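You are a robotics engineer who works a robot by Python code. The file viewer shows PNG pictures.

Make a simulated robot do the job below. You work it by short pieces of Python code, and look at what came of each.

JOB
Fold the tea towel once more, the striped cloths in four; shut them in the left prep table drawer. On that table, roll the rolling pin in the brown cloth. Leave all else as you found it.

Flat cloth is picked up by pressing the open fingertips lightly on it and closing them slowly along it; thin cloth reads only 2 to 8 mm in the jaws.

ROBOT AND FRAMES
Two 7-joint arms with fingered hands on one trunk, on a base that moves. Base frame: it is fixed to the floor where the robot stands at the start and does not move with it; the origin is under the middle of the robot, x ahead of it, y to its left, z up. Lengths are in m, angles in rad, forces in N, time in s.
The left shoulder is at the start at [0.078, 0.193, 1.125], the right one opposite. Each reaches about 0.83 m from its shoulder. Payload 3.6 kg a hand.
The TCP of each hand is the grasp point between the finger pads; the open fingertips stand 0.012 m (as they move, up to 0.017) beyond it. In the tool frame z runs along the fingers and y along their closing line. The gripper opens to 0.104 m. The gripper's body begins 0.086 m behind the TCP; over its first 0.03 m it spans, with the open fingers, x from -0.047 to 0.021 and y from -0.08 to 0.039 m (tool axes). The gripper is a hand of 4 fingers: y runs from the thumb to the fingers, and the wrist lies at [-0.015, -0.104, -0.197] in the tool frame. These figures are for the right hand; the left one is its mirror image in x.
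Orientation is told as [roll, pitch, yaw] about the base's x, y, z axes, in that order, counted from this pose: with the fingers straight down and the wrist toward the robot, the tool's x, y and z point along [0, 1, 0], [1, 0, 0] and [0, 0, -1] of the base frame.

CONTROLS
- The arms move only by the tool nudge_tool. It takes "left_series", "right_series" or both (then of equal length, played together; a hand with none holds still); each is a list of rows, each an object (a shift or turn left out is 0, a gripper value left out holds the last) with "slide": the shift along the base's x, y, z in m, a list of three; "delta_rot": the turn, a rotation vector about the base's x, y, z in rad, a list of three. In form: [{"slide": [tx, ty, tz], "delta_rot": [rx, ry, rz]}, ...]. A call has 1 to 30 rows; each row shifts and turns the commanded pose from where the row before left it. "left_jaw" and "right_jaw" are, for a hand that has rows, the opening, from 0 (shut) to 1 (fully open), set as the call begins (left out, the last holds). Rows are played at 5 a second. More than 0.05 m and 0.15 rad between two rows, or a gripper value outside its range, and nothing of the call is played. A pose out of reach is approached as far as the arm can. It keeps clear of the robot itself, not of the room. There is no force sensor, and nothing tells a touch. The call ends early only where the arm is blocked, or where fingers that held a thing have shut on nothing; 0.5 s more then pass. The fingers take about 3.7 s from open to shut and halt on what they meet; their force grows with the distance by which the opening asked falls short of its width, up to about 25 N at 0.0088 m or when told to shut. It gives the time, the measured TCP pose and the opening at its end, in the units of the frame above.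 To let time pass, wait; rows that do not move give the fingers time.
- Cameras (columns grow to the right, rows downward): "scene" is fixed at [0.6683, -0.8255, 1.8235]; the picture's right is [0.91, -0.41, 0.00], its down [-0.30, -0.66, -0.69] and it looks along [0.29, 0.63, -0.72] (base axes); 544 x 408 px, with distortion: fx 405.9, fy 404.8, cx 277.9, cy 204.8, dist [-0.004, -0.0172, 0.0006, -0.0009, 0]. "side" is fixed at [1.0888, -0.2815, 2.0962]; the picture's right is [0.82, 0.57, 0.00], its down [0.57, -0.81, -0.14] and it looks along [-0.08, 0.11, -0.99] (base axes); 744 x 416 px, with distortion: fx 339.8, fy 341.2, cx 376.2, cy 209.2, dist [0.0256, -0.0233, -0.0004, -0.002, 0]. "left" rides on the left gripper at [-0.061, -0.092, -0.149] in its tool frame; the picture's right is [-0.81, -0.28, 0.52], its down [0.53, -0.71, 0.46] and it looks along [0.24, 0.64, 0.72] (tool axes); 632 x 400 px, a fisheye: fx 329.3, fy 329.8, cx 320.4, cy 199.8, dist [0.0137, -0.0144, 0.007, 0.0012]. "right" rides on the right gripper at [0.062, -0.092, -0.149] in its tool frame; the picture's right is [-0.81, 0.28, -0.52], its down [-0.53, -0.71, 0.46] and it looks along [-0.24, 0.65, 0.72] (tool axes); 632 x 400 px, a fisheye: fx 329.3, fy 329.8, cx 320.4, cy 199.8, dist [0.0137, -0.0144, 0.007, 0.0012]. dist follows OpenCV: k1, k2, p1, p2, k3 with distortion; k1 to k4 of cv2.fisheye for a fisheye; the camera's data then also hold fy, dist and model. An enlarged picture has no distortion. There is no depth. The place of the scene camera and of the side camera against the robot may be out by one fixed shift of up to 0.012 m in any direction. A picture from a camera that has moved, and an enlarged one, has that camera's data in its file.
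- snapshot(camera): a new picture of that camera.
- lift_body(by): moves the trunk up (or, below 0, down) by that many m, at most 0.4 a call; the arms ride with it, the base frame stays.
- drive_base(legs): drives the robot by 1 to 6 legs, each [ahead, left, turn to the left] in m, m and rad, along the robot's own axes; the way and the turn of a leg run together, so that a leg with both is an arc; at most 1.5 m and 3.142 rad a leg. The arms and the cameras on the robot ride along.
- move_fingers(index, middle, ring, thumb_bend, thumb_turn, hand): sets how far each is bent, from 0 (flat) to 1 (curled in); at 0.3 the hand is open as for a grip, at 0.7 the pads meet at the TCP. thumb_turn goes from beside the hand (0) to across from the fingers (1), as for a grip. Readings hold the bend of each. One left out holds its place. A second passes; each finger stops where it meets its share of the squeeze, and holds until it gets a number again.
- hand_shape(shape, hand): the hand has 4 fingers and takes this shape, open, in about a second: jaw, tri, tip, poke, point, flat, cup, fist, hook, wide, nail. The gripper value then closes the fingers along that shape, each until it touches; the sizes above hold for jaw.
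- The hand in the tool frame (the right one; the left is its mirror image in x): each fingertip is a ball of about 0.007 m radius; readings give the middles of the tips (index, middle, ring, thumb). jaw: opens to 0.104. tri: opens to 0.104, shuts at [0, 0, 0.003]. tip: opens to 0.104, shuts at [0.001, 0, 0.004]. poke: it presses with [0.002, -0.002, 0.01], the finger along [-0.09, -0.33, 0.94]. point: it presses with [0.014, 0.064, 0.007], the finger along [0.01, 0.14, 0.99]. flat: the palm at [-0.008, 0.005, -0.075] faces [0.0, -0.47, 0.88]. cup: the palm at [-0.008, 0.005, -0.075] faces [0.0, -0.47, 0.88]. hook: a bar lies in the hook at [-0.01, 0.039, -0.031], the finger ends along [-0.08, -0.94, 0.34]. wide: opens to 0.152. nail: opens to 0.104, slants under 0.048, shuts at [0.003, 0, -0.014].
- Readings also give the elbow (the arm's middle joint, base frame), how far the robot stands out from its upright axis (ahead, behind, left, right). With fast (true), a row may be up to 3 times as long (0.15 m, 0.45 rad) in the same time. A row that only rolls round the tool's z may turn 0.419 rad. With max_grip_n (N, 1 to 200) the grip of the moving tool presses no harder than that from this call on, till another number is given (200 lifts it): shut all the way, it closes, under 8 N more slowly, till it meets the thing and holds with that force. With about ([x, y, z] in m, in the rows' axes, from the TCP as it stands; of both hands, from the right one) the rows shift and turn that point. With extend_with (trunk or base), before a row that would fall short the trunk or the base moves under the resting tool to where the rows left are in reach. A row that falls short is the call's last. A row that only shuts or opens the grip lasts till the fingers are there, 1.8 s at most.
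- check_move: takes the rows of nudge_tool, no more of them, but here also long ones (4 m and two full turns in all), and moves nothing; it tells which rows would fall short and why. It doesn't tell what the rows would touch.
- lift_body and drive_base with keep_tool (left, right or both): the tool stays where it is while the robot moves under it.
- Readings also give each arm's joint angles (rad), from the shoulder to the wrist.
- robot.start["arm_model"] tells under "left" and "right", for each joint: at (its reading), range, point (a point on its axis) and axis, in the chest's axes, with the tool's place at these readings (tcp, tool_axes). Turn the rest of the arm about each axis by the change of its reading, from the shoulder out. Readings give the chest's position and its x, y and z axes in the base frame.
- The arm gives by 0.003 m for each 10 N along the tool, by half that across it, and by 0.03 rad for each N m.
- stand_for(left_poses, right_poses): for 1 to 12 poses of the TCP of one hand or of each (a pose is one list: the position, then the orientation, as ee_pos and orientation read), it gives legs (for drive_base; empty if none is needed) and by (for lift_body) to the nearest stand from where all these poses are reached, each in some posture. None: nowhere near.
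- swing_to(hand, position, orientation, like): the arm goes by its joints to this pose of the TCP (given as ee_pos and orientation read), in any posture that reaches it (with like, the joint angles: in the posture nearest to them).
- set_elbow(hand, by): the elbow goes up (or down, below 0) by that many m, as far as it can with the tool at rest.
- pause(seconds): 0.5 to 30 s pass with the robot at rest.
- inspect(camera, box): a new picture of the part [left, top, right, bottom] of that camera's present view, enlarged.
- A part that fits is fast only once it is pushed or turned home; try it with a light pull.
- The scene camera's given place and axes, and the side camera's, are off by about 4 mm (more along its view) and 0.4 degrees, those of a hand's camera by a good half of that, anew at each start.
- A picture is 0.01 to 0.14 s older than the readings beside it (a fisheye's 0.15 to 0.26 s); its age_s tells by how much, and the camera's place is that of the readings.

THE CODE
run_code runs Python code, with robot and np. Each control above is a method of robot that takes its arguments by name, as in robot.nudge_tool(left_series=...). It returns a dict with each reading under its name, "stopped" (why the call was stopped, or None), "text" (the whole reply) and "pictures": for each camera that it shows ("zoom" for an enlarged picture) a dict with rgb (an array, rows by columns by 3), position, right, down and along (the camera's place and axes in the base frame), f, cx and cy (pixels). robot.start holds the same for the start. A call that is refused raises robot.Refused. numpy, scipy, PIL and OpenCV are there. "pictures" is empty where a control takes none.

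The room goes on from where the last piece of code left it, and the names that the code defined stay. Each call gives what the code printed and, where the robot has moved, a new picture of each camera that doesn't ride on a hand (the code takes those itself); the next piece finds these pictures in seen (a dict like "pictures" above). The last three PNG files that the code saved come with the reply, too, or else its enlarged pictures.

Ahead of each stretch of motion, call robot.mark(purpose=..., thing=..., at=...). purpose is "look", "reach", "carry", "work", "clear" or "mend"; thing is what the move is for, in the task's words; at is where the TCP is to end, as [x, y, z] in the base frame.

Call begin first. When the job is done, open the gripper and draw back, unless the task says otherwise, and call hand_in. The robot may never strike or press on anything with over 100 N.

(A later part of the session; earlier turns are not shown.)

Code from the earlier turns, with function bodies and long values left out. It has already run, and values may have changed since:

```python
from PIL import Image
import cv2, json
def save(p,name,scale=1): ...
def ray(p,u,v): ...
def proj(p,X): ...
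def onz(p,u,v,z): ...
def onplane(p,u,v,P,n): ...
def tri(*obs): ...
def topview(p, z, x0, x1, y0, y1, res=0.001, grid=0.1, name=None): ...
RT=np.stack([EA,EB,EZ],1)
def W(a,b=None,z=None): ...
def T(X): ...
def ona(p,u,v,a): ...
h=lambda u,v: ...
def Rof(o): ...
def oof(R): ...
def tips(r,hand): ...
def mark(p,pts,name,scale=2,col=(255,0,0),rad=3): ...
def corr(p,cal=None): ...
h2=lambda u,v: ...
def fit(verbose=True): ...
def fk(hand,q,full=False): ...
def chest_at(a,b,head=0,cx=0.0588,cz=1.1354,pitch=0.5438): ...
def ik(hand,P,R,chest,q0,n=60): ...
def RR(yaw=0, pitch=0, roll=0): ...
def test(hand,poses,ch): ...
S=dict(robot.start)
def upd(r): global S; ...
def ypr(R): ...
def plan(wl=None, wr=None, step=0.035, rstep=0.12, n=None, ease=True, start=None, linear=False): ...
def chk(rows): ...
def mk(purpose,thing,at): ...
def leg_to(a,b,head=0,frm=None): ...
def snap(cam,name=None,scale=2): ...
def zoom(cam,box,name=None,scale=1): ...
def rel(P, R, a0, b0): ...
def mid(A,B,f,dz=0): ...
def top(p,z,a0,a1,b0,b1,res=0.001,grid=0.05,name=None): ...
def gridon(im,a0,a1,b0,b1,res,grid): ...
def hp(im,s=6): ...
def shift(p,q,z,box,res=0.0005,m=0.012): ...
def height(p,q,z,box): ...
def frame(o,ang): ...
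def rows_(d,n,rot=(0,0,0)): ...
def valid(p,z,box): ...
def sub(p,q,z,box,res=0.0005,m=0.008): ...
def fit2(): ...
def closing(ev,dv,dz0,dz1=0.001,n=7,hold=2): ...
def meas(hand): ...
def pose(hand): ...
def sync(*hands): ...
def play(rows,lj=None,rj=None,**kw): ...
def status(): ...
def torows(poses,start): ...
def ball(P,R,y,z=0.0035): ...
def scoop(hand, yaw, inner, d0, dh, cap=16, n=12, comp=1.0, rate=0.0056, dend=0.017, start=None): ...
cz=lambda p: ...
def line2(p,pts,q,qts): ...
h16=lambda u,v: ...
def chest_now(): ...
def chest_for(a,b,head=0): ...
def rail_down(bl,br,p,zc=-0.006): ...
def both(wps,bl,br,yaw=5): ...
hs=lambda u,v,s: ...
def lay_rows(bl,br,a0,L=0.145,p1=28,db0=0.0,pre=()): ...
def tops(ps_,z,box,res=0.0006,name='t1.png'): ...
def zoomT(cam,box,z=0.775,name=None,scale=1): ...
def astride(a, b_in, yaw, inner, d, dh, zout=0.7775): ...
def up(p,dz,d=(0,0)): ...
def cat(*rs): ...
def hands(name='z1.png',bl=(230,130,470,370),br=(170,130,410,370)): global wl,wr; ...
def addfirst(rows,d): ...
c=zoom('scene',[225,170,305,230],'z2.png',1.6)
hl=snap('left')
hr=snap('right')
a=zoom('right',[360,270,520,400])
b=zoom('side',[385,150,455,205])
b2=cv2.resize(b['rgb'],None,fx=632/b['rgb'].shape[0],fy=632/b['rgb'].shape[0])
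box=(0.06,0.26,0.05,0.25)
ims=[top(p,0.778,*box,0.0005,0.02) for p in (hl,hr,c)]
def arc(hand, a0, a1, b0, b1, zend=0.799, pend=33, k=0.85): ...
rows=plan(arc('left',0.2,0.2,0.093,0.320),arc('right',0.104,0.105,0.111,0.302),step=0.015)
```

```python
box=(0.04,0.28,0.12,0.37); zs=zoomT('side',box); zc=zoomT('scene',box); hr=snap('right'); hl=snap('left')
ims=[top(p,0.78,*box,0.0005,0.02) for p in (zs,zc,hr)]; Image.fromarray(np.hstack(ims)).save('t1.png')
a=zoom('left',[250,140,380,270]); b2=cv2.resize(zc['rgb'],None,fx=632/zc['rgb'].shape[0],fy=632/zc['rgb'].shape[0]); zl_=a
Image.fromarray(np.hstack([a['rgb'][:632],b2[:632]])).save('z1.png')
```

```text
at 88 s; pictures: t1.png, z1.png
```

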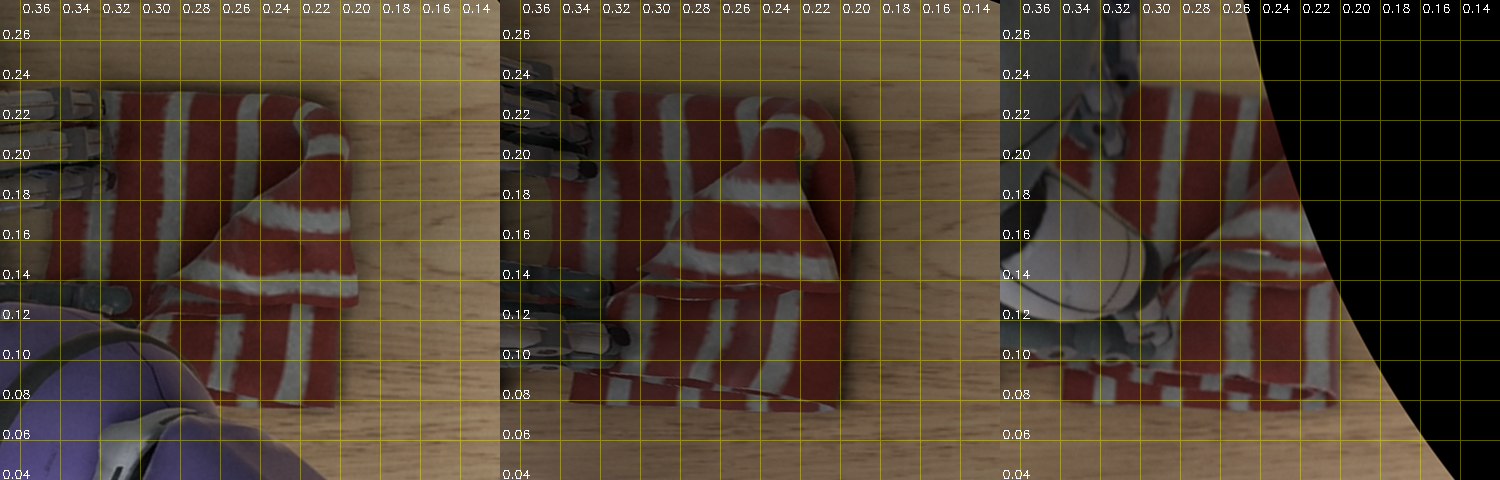

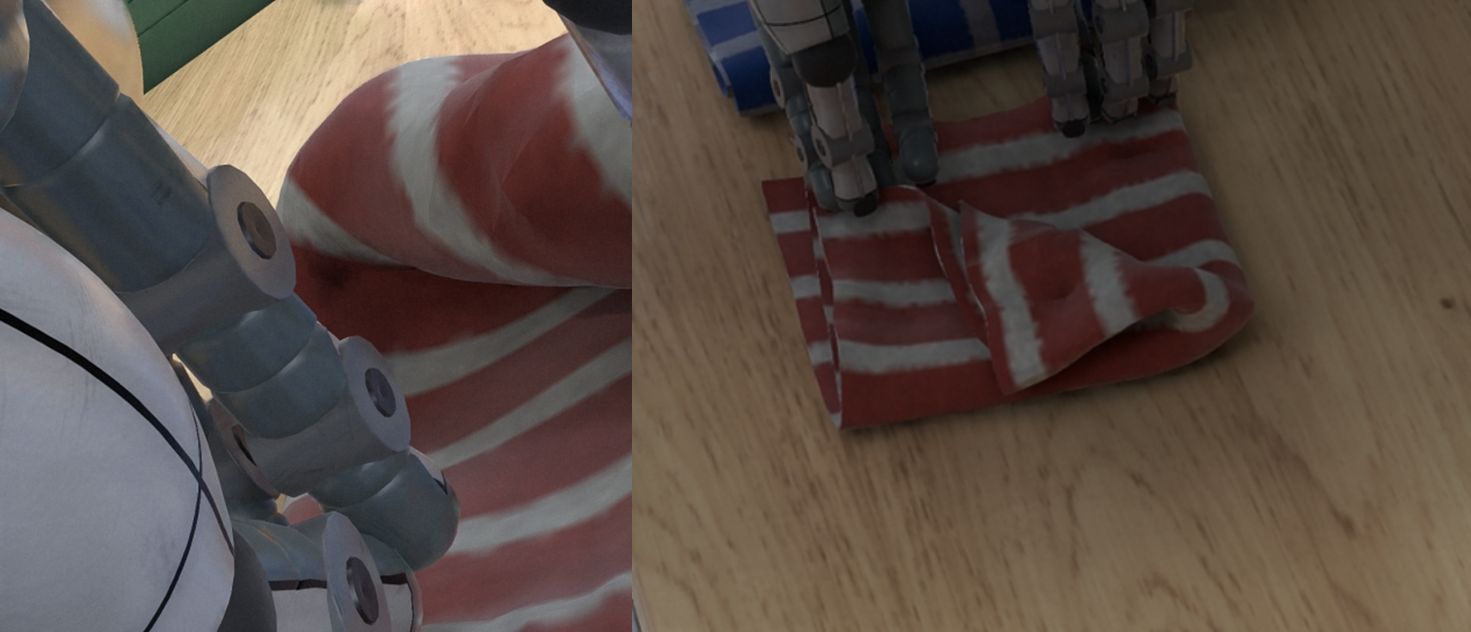

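```python
zc=zoom('scene',[222,172,276,212]); zs=zoom('side',[405,120,465,165]); zr2=zoom('right',[200,280,420,400])
f=lambda p:cv2.resize(p['rgb'],None,fx=1.5,fy=1.5,interpolation=cv2.INTER_CUBIC)
Image.fromarray(f(zc)).save('z1.png'); Image.fromarray(f(zs)).save('z2.png'); Image.fromarray(f(zr2)).save('z3.png')
```

```text
at 88 s; pictures: z1.png, z2.png, z3.png
```

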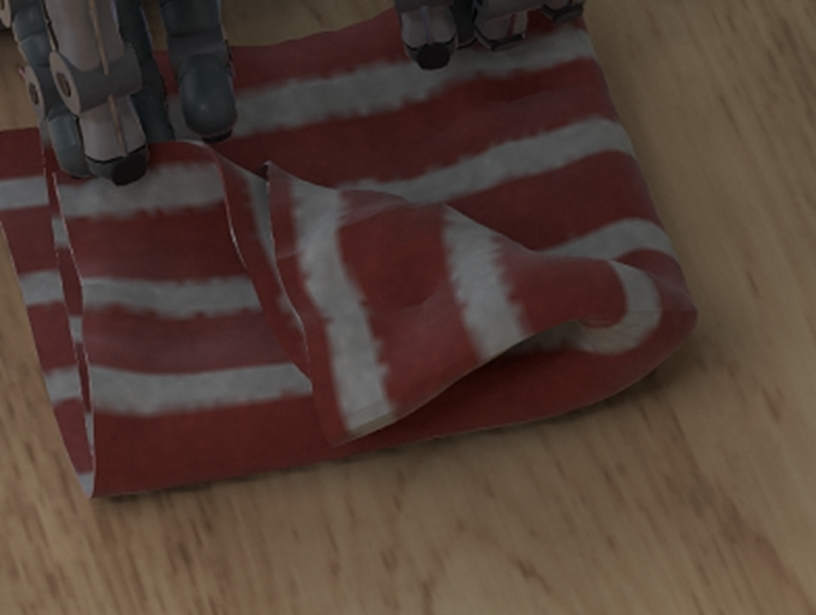

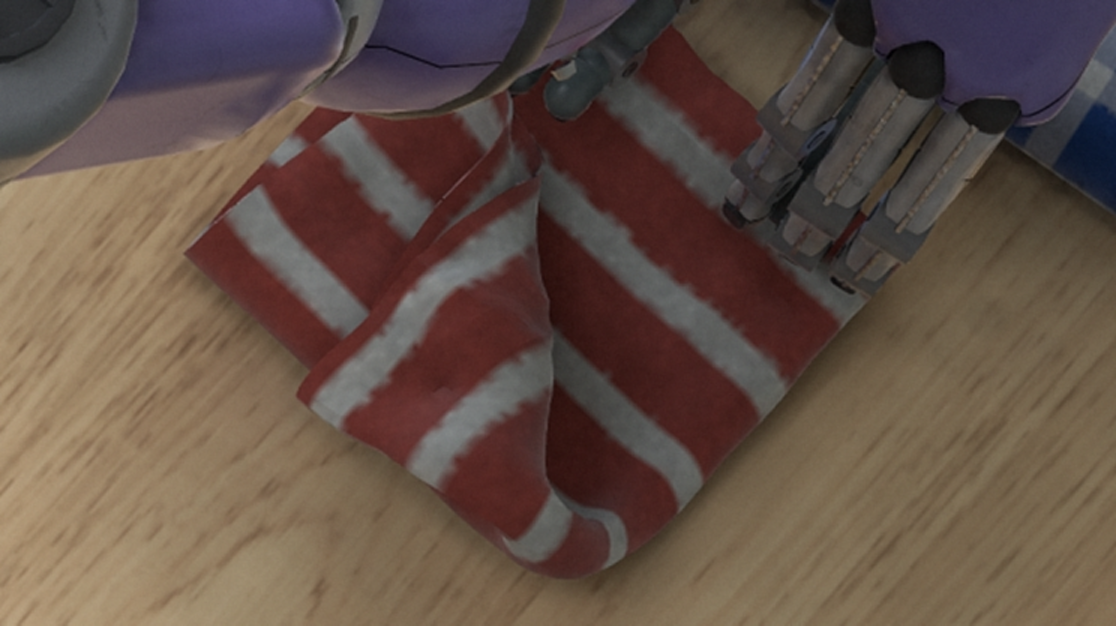

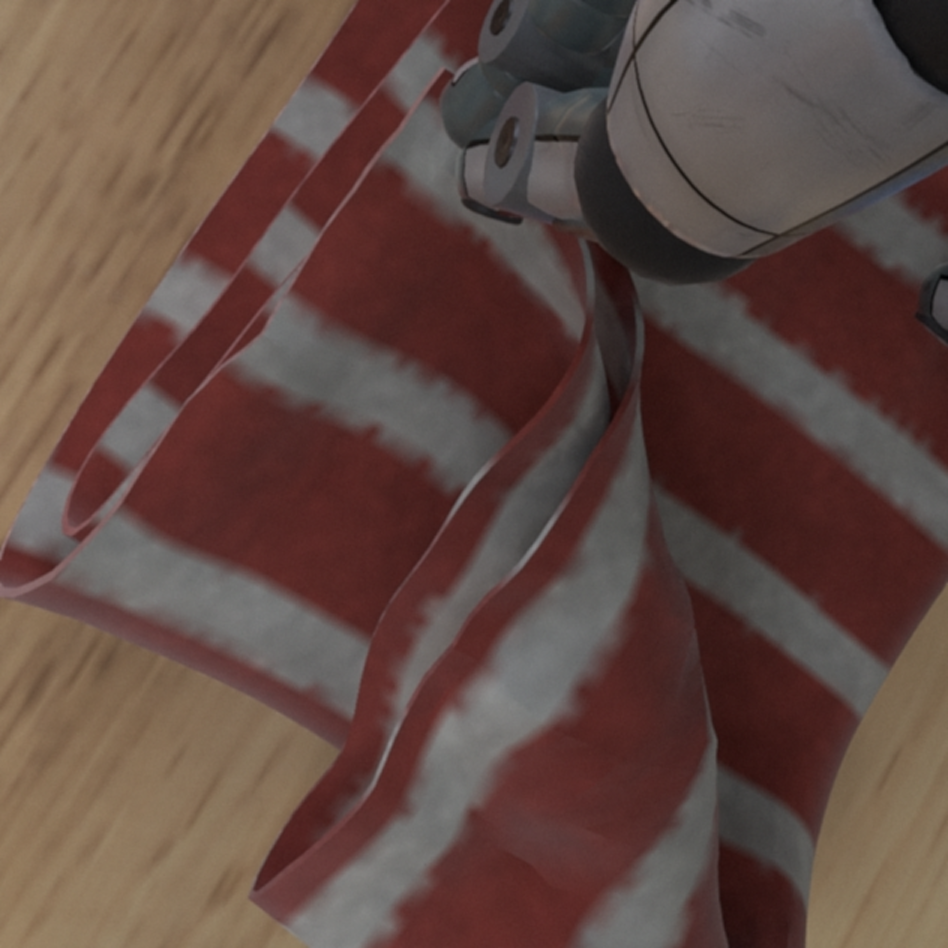

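```python
g=lambda u,v:hs(u,v,1.5)
def t3(*o):
    X,e=tri(*[(p,*g(u,v)) for p,u,v in o]); return T(X),e
print('corner',t3((zc,333,447),(zs,297,396),(zr2,250,897)))
print('stripe1 at tube',t3((zc,370,425),(zs,328,420)))
print('stripe2 at tube',t3((zc,503,352),(zs,424,480)))
print('stripe3',t3((zc,600,335),(zs,522,552)))
print('crease top',t3((zc,270,163),(zs,538,180)))
print('near fold corner',t3((zc,91,495),(zs,184,254),(zr2,0,590)))
print('flap stripe',t3((zc,312,378),(zs,357,322),(zr2,366,670)))
print('flap stripe2',t3((zc,258,295),(zs,422,222),(zr2,490,462)))
```

```text
corner (array([0.131 , 0.1848, 0.7966]), [0.0015, 0.0016, 0.001])
stripe1 at tube (array([0.141 , 0.1862, 0.7973]), [0.0001, 0.0001])
stripe2 at tube (array([0.1741, 0.1857, 0.8114]), [0.0, 0.0])
stripe3 (array([0.2038, 0.1932, 0.7994]), [0.0039, 0.0039])
crease top (array([0.1419, 0.2784, 0.8003]), [0.0004, 0.0004])
near fold corner (array([0.0771, 0.2017, 0.7817]), [0.0017, 0.0008, 0.002])
flap stripe (array([0.1319, 0.2154, 0.7901]), [0.0025, 0.0035, 0.0017])
flap stripe2 (array([0.1289, 0.2503, 0.79  ]), [0.0036, 0.0052, 0.0054])
at 88 s; pictures: none, as the robot has not moved
```

```python
mk('mend','red striped cloth',(0.149,0.202,0.805))
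rl=rows_((0,0,0.001),2)+rows_((0,0.03,0.008),4)+rows_((0,0.004,0.035),2)
ll=rows_((0,0.01,0.03),3)+rows_((0,0.07,0.09),5)
r=play({'left':ll,'right':rl},lj=0.5,rj=0.5)
Rg=RR(68,-33); Pg=np.array([0.149,0.202,0.804])-RT.T@Rg@np.array([0,0,0.0035]); zt=RT.T@Rg[:,2]
r1=plan([((0.21,0.45,0.98),RR(-60,-25)),((0.22,0.47,1.03),RR(-35,-15))],[((0.125,0.25,0.87),RR(80,0)),(Pg-zt*0.04,Rg)])
r=play(r1); status()
zc=zoom('scene',[222,172,276,212]); zr2=zoom('right',[200,130,440,370]); zs=zoom('side',[405,120,465,165])
def side_by(name,*pp,H=632): Image.fromarray(np.hstack([cv2.resize(p if isinstance(p,np.ndarray) else p['rgb'],(int(round((p if isinstance(p,np.ndarray) else p['rgb']).shape[1]*H/(p if isinstance(p,np.ndarray) else p['rgb']).shape[0])),H),interpolation=cv2.INTER_CUBIC) for p in pp])).save(name)
pts=W(np.array([[0.131,0.1848,0.7966],[0.149,0.202,0.804],[0.174,0.1857,0.811]]))
side_by('z1.png',mark(zr2,pts,None,1,(0,255,255)),mark(zc,pts,None,1,(0,255,255)))
```

```text
left [0.2201 0.4696 1.0302] [-35.  -15.1   0.2] dev mm [ 0.1 -0.4  0.2] w 0.0524 q [ 1.27  1.37 -1.19  1.97  1.42 -0.53 -0.04] tips y [32, 33, 32, -34]
right [0.1398 0.1807 0.8402] [ 68.2 -32.8   0.2] dev mm [-0.3  0.7 -0.3] w 0.0515 q [ 0.62  0.74 -0.95  1.64  2.05 -0.44 -1.46] tips y [33, 33, 33, -34]
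base [-0.2625  0.2146] -0.004 chest z 1.2797 t 93.3
at 93 s; pictures: scene, side, z1.png
```

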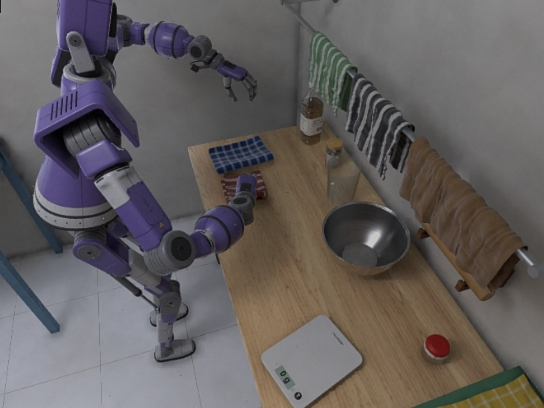

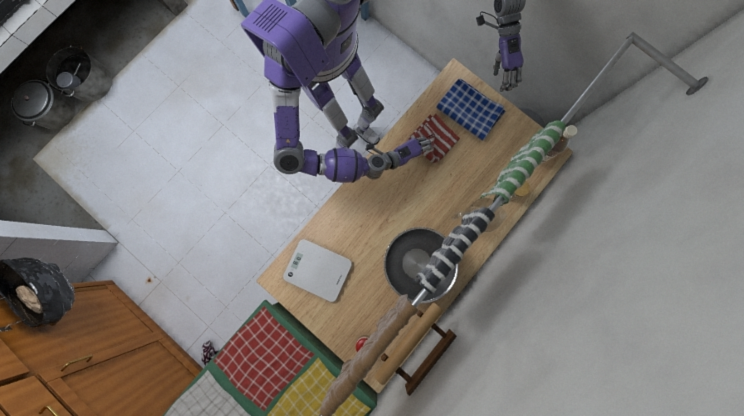

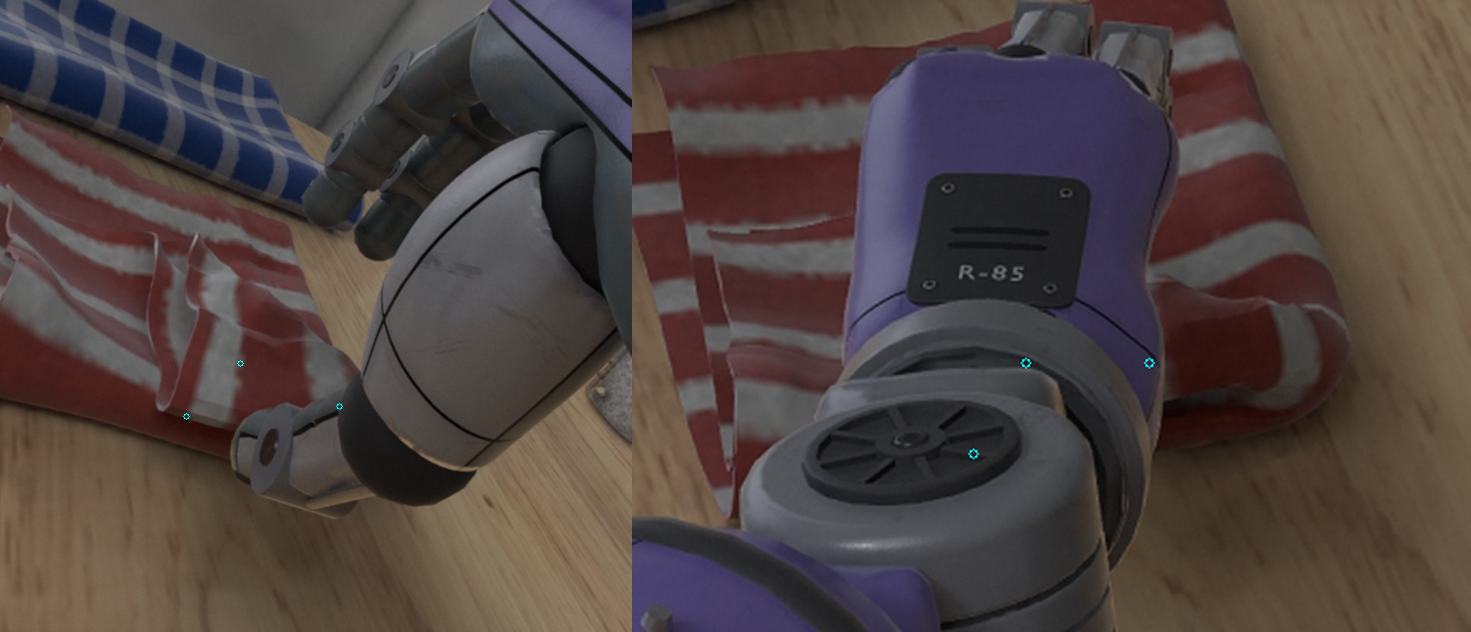

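```python
box=(0.04,0.28,0.12,0.37); zs=zoomT('side',box); zc=zoomT('scene',box); zl_=zoomT('left',box); zr2=zoom('right',[140,140,380,380])
ims=[top(p,0.78,*box,0.0005,0.02) for p in (zs,zc,zl_)]; Image.fromarray(np.hstack(ims)).save('t1.png')
side_by('z1.png',zr2,zl_)
```

```text
at 93 s; pictures: t1.png, z1.png
```

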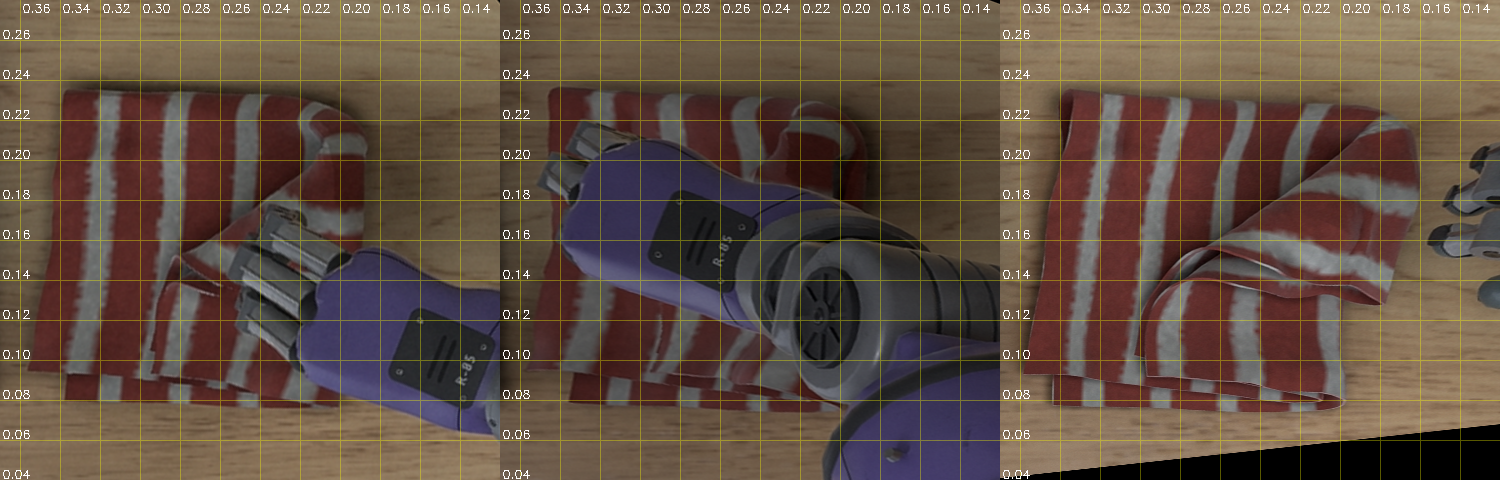

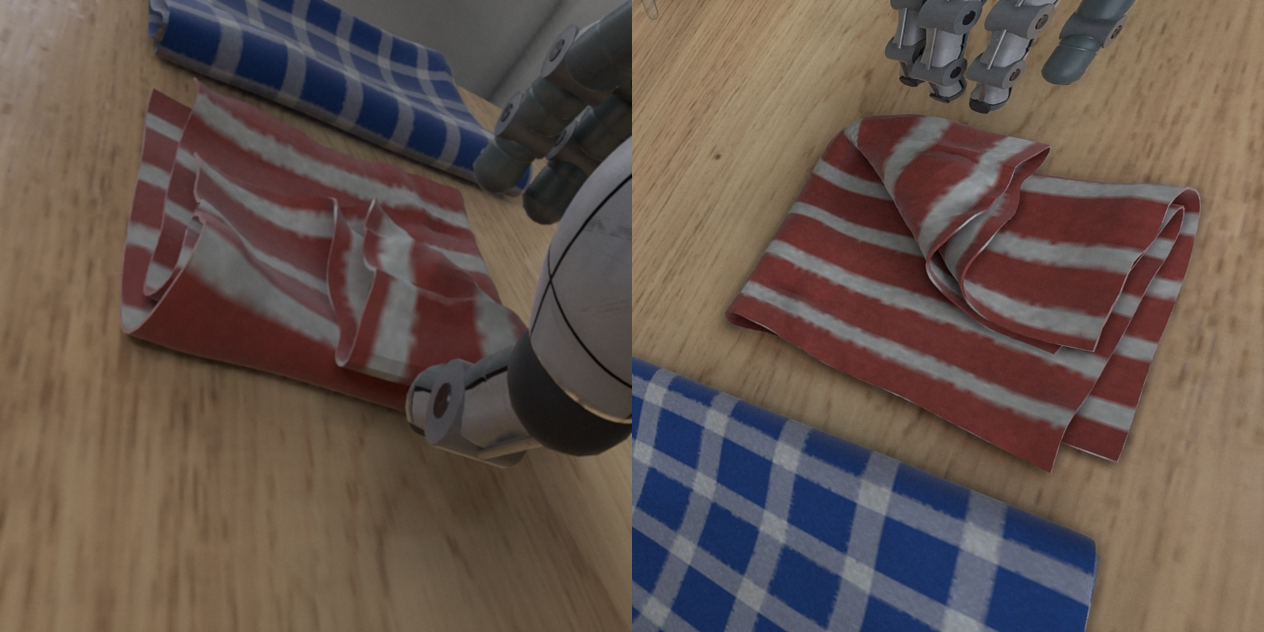

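```python
status()
X,e=tri((zl_,416,146),(zr2,341,365)); C=T(X); print(C,e)
X,e=tri((zl_,302,120),(zr2,498,385)); print(T(X),e)
```

```text
left [0.2201 0.4696 1.0302] [-35.  -15.1   0.2] dev mm [ 0.1 -0.4  0.2] w 0.0524 q [ 1.27  1.37 -1.19  1.97  1.42 -0.53 -0.04] tips y [32, 33, 32, -34]
right [0.1398 0.1807 0.8402] [ 68.2 -32.8   0.2] dev mm [-0.3  0.7 -0.3] w 0.0515 q [ 0.62  0.74 -0.95  1.64  2.05 -0.44 -1.46] tips y [33, 33, 33, -34]
base [-0.2625  0.2146] -0.004 chest z 1.2797 t 93.3
[0.1268 0.1892 0.793 ] [0.0002, 0.0002]
[0.174  0.1837 0.803 ] [0.0009, 0.0009]
at 93 s; pictures: none, as the robot has not moved
```

```python
Rg=RR(68,-30); Pg=np.array([0.150,0.199,0.801])-RT.T@Rg@np.array([0,0,0.0035])
r=play(plan(None,[(Pg,Rg)],n=5)); status()
r=play({'right':rows_((0,0,0),8)+rows_((0,0.001,0.002),2)},rj=0); status()
r=play({'right':rows_((0.004,0.008,0.022),3)}); status()
zl_=zoomT('left',(0.04,0.28,0.12,0.37)); zr2=zoom('right',[200,160,420,380]); side_by('z1.png',zr2,zl_)
```

```text
left [0.22   0.4698 1.03  ] [-35.  -15.1   0.1] dev mm [ 0.  -0.2  0. ] w 0.0524 q [ 1.27  1.37 -1.19  1.96  1.43 -0.53 -0.04] tips y [32, 33, 32, -34]
right [0.1489 0.1982 0.8034] [ 68.3 -30.2   0. ] dev mm [-0.4  0.8 -0.6] w 0.0515 q [ 0.67  0.64 -1.02  1.49  2.03 -0.43 -1.49] tips y [33, 33, 33, -34]
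base [-0.2625  0.2146] -0.004 chest z 1.2801 t 94.7
left [0.22   0.4698 1.0301] [-35.  -15.1   0.1] dev mm [ 0.  -0.2  0.1] w 0.0524 q [ 1.27  1.37 -1.19  1.96  1.43 -0.53 -0.04] tips y [32, 33, 32, -34]
right [0.1491 0.1993 0.8059] [ 68.3 -30.2   0.1] dev mm [-0.2  0.9 -0.1] w 0.0 q [ 0.68  0.64 -1.03  1.5   2.03 -0.42 -1.48] tips y [3, 4, 0, -7]
base [-0.2625  0.2146] -0.004 chest z 1.2801 t 99.8
left [0.22   0.4698 1.0302] [-35.  -15.1   0.1] dev mm [ 0.  -0.2  0.2] w 0.0524 q [ 1.27  1.37 -1.19  1.96  1.43 -0.53 -0.04] tips y [32, 33, 32, -34]
right [0.1525 0.2066 0.8274] [ 68.3 -30.1   0. ] dev mm [-0.8  0.2 -0.6] w 0.0 q [ 0.74  0.67 -1.09  1.57  1.96 -0.38 -1.34] tips y [3, 4, 0, -7]
base [-0.2625  0.2146] -0.004 chest z 1.2802 t 100.7
at 101 s; pictures: scene, side, z1.png
```

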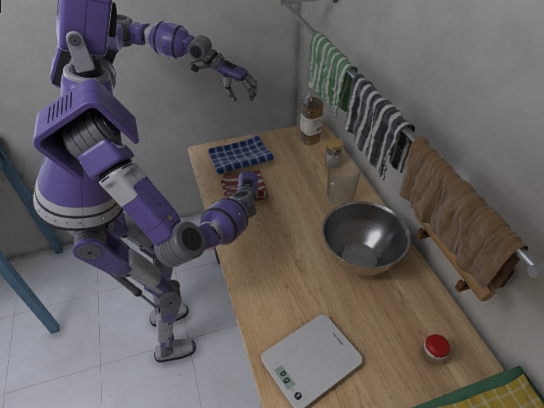

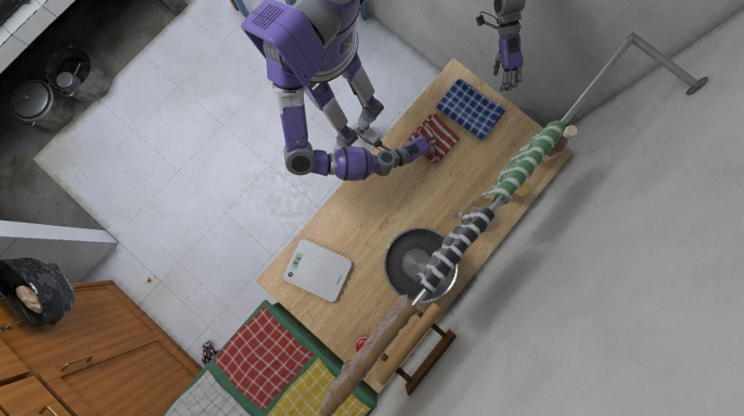

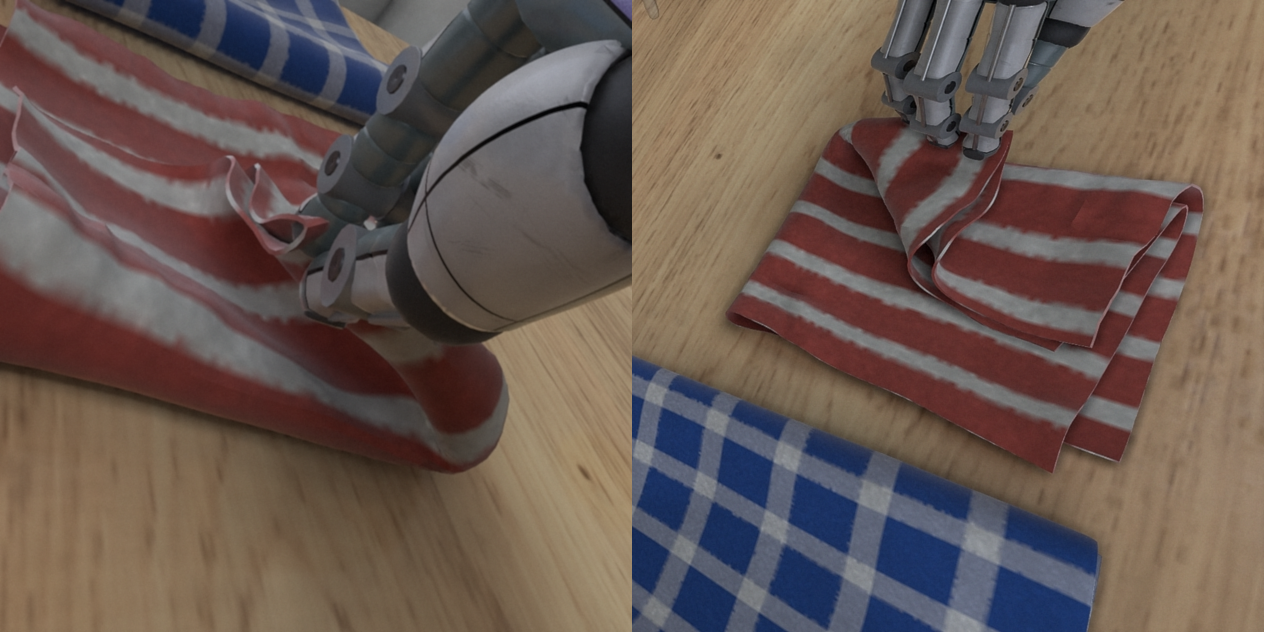

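```python
mk('work','red striped cloth',(0.22,0.325,0.80))
w=[((0.172,0.235,0.858),RR(68,-15)),((0.198,0.275,0.86),RR(70,5)),((0.216,0.31,0.832),RR(73,22)),((0.221,0.326,0.803),RR(75,30))]
r=play(plan(None,w,step=0.014)); status()
box=(0.04,0.28,0.14,0.39); zs=zoomT('side',box); zc=zoomT('scene',box); zl_=zoomT('left',box); hr=snap('right')
ims=[top(p,0.78,*box,0.0005,0.02) for p in (zs,zc,hr)]; Image.fromarray(np.hstack(ims)).save('t1.png'); side_by('z1.png',zl_,zc)
```

```text
left [0.2201 0.4698 1.03  ] [-35.  -15.1   0.1] dev mm [ 0.1 -0.2  0. ] w 0.0524 q [ 1.27  1.37 -1.2   1.96  1.43 -0.53 -0.04] tips y [32, 33, 32, -34]
right [0.2194 0.322  0.8125] [74.5 27.5 -0.2] dev mm [-1.6 -4.   9.5] w 0.0 q [ 1.36 -0.41 -1.51  0.23  1.31 -1.07 -0.65] tips y [5, 4, 0, -5]
base [-0.2625  0.2146] -0.004 chest z 1.2808 t 104.3
at 104 s; pictures: scene, side, t1.png, z1.png
```

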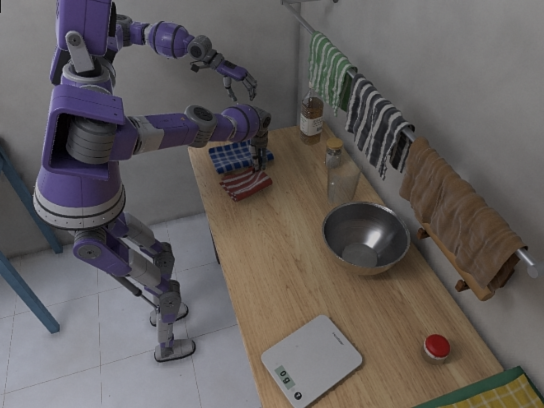

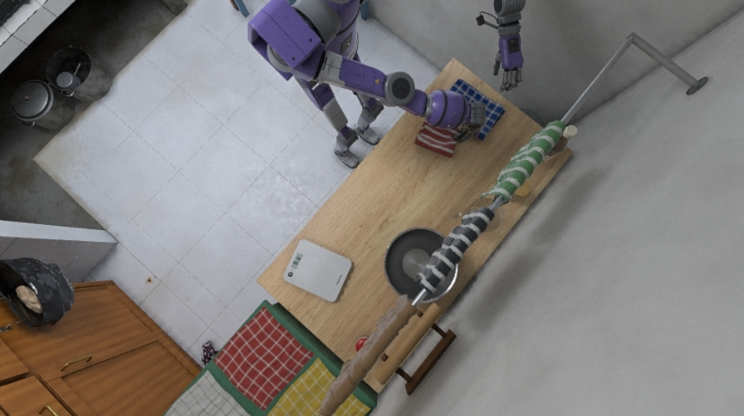

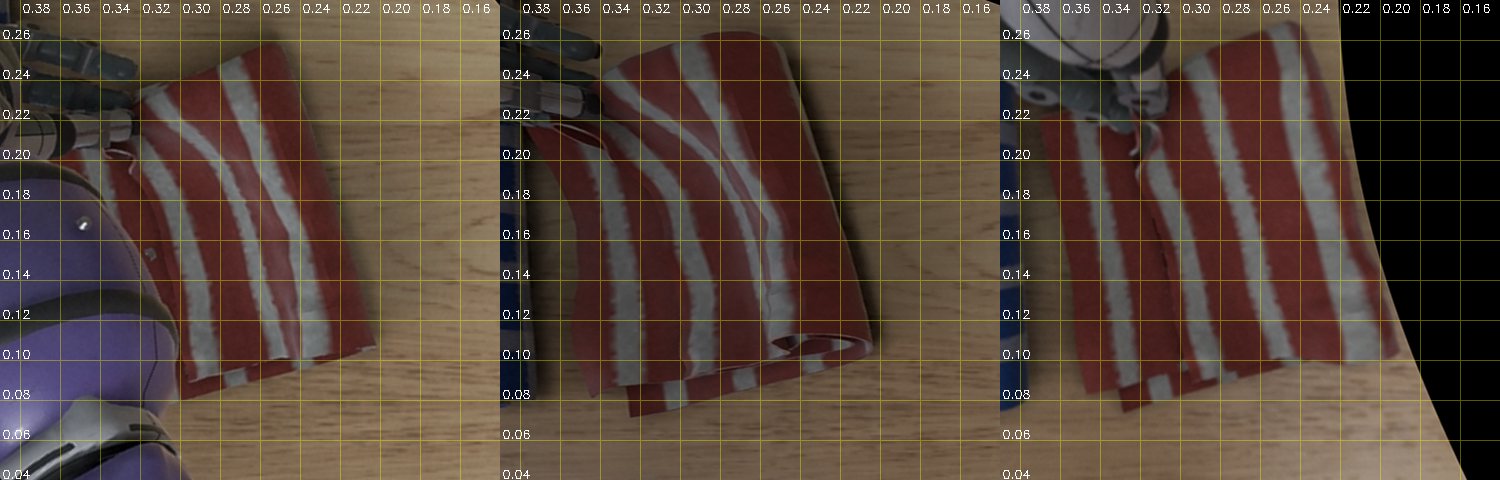

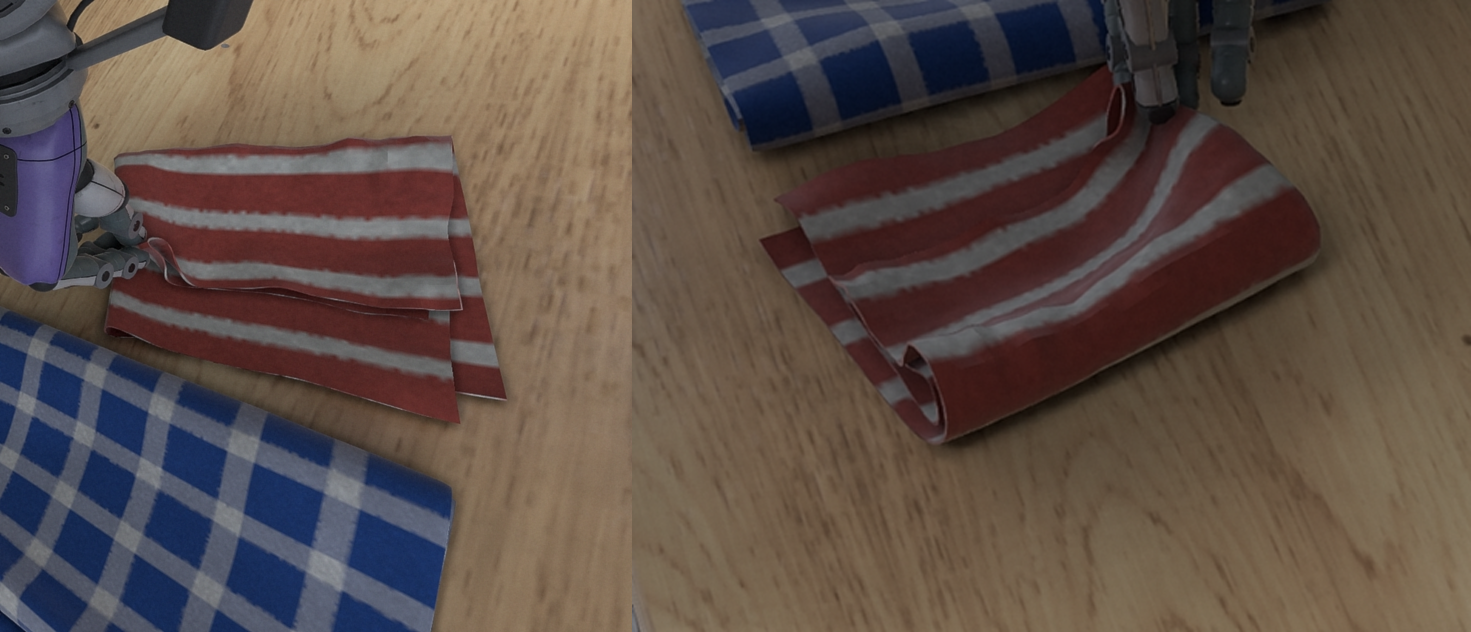

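```python
mk('mend','red striped cloth',(0.125,0.343,0.785))
Rp_=RR(-85,-22); Pp=np.array([0.125,0.3425,0.7805])-RT.T@Rp_@np.array([0,0,0.0035])
r1=plan([((0.15,0.40,0.90),RR(-70,-20)),(Pp+np.array([0,0.004,0.03]),Rp_)],[((0.221,0.324,0.815),RR(68,18)),((0.221,0.324,0.815),RR(62,12))],step=0.025)
r2=plan([(Pp,Rp_)],[((0.221,0.324,0.815),RR(62,12))],n=4,start={'left':(Pp+np.array([0,0.004,0.03]),Rp_),'right':(np.array([0.221,0.324,0.815]),RR(62,12))})
r=play(cat(r1,r2),lj=0.0); status()
box=(0.04,0.28,0.14,0.39); zc=zoomT('scene',box); hr=snap('right'); zl_=zoom('left',[200,120,460,380])
side_by('z1.png',zl_,zc)
```

```text
left [0.1239 0.3433 0.7842] [-85.1 -22.   -0.3] dev mm [-1.  -0.5  0.5] w 0.0 q [ 0.82  0.82 -1.14  1.32  2.26 -0.84 -1.79] tips y [3, 1, 2, -5]
right [0.219  0.3203 0.8241] [61.6  9.6  0.1] dev mm [-2.  -3.7  9.1] w 0.0 q [ 1.35  0.07 -1.59  1.07  1.16 -0.82 -0.02] tips y [5, 3, 0, -5]
base [-0.2625  0.2146] -0.004 chest z 1.2805 t 108.4
at 109 s; pictures: scene, side, z1.png
```

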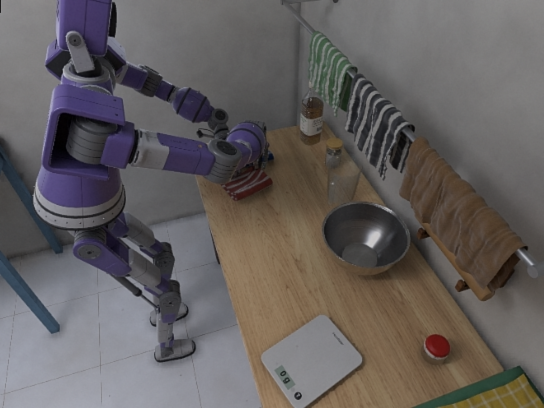

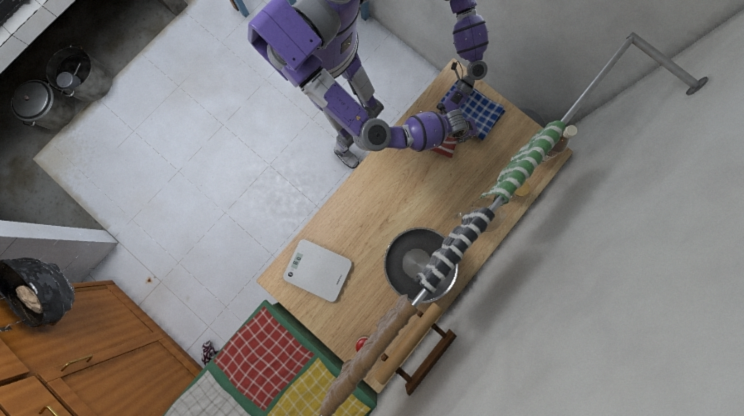

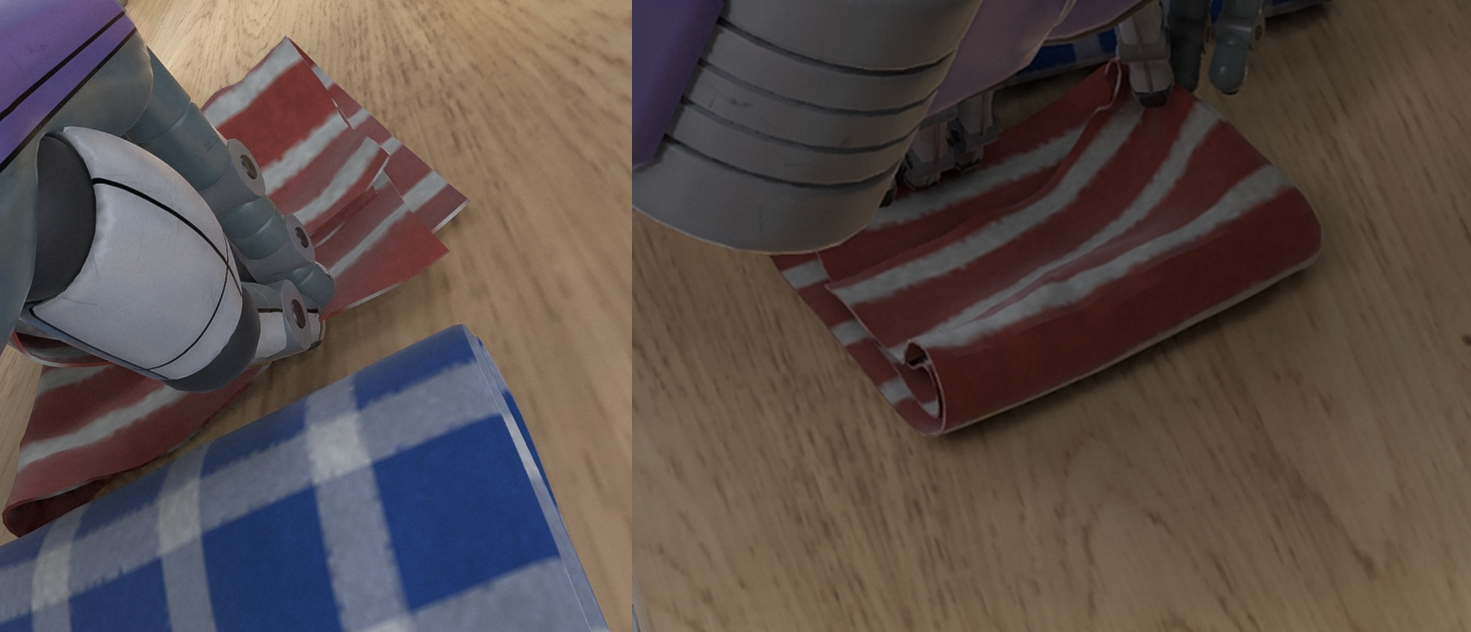

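```python
sync('right')
rr=plan(None,[((0.216,0.338,0.816),RR(63,13)),((0.211,0.355,0.803),RR(65,18))],n=7)['right']
r=play({'left':rows_((0,0,-0.0018),1)+rows_((0,0,0),7),'right':rows_((0,0,0),1)+rr}); status()
zc=zoomT('scene',box); hr=snap('right'); zl_=zoom('left',[200,120,460,380]); zs=zoomT('side',box)
side_by('z1.png',zl_,zc); ims=[top(p,0.78,*box,0.0005,0.02) for p in (zs,zc,hr)]; Image.fromarray(np.hstack(ims)).save('t1.png')
```

```text
left [0.1238 0.3432 0.7826] [-85.1 -22.   -0.3] dev mm [-1.1 -0.6  0.7] w 0.0 q [ 0.81  0.81 -1.14  1.31  2.26 -0.84 -1.8 ] tips y [2, 0, 0, 1]
right [0.2115 0.3545 0.8032] [64.9 17.9  0. ] dev mm [ 0.5 -0.5  0.2] w 0.0 q [ 1.33 -0.22 -1.58  0.64  1.26 -0.91 -0.24] tips y [5, 3, 0, -5]
base [-0.2625  0.2146] -0.004 chest z 1.2805 t 112.7
at 113 s; pictures: scene, side, z1.png, t1.png
```

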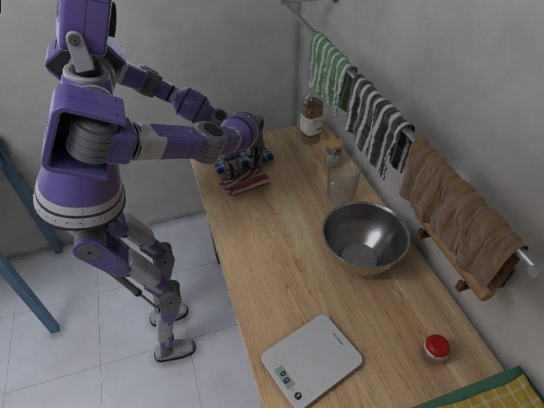

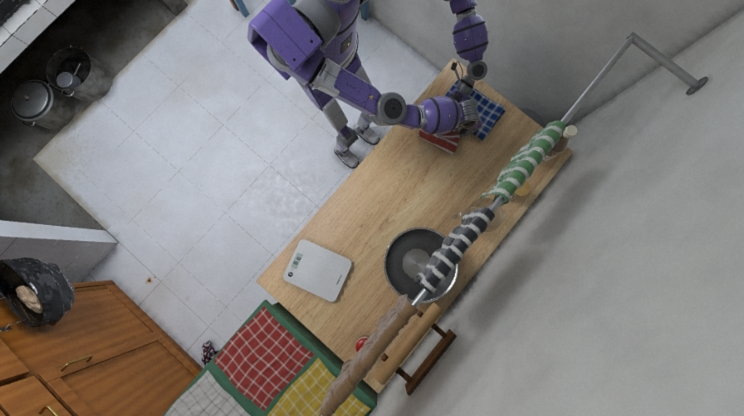

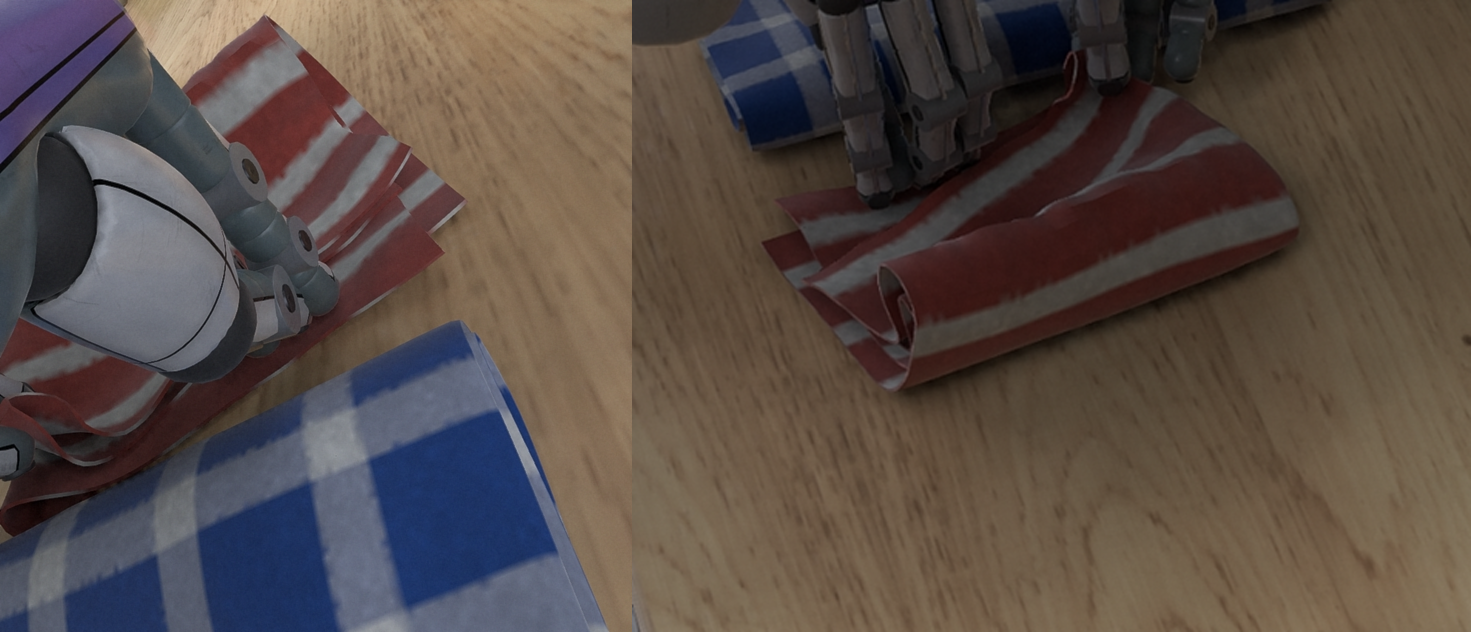

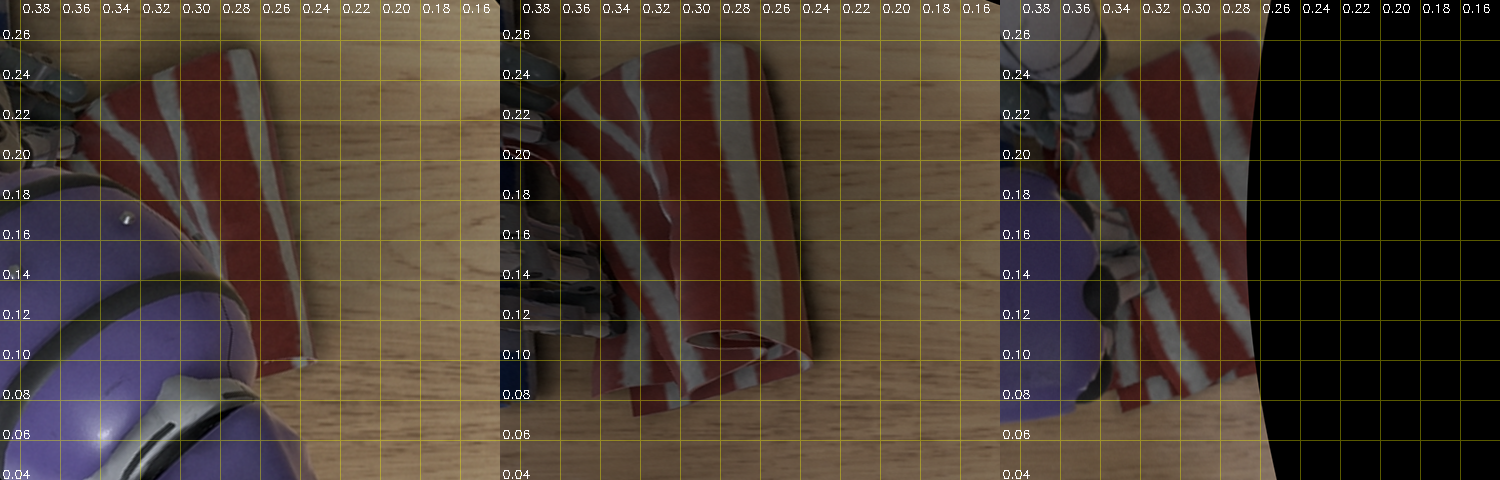

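```python
r=play(plan(None,[((0.208,0.342,0.828),RR(65,14)),((0.203,0.325,0.852),RR(65,10))],n=6)); status()
zc=zoomT('scene',box); hr=snap('right'); zl_=zoom('left',[160,120,440,400]); zs=zoomT('side',box)
side_by('z1.png',zl_,zc)
```

```text
left [0.1238 0.3432 0.7827] [-85.1 -22.   -0.3] dev mm [-1.1 -0.6  0.8] w 0.0 q [ 0.82  0.82 -1.14  1.32  2.26 -0.84 -1.79] tips y [2, 0, 0, 1]
right [0.2031 0.3252 0.8526] [64.9  9.6  0.1] dev mm [0.1 0.2 0.6] w 0.0 q [ 1.4   0.11 -1.6   1.22  1.16 -0.87  0.03] tips y [5, 3, 0, -5]
base [-0.2625  0.2146] -0.004 chest z 1.2799 t 116.5
at 117 s; pictures: scene, side, z1.png
```

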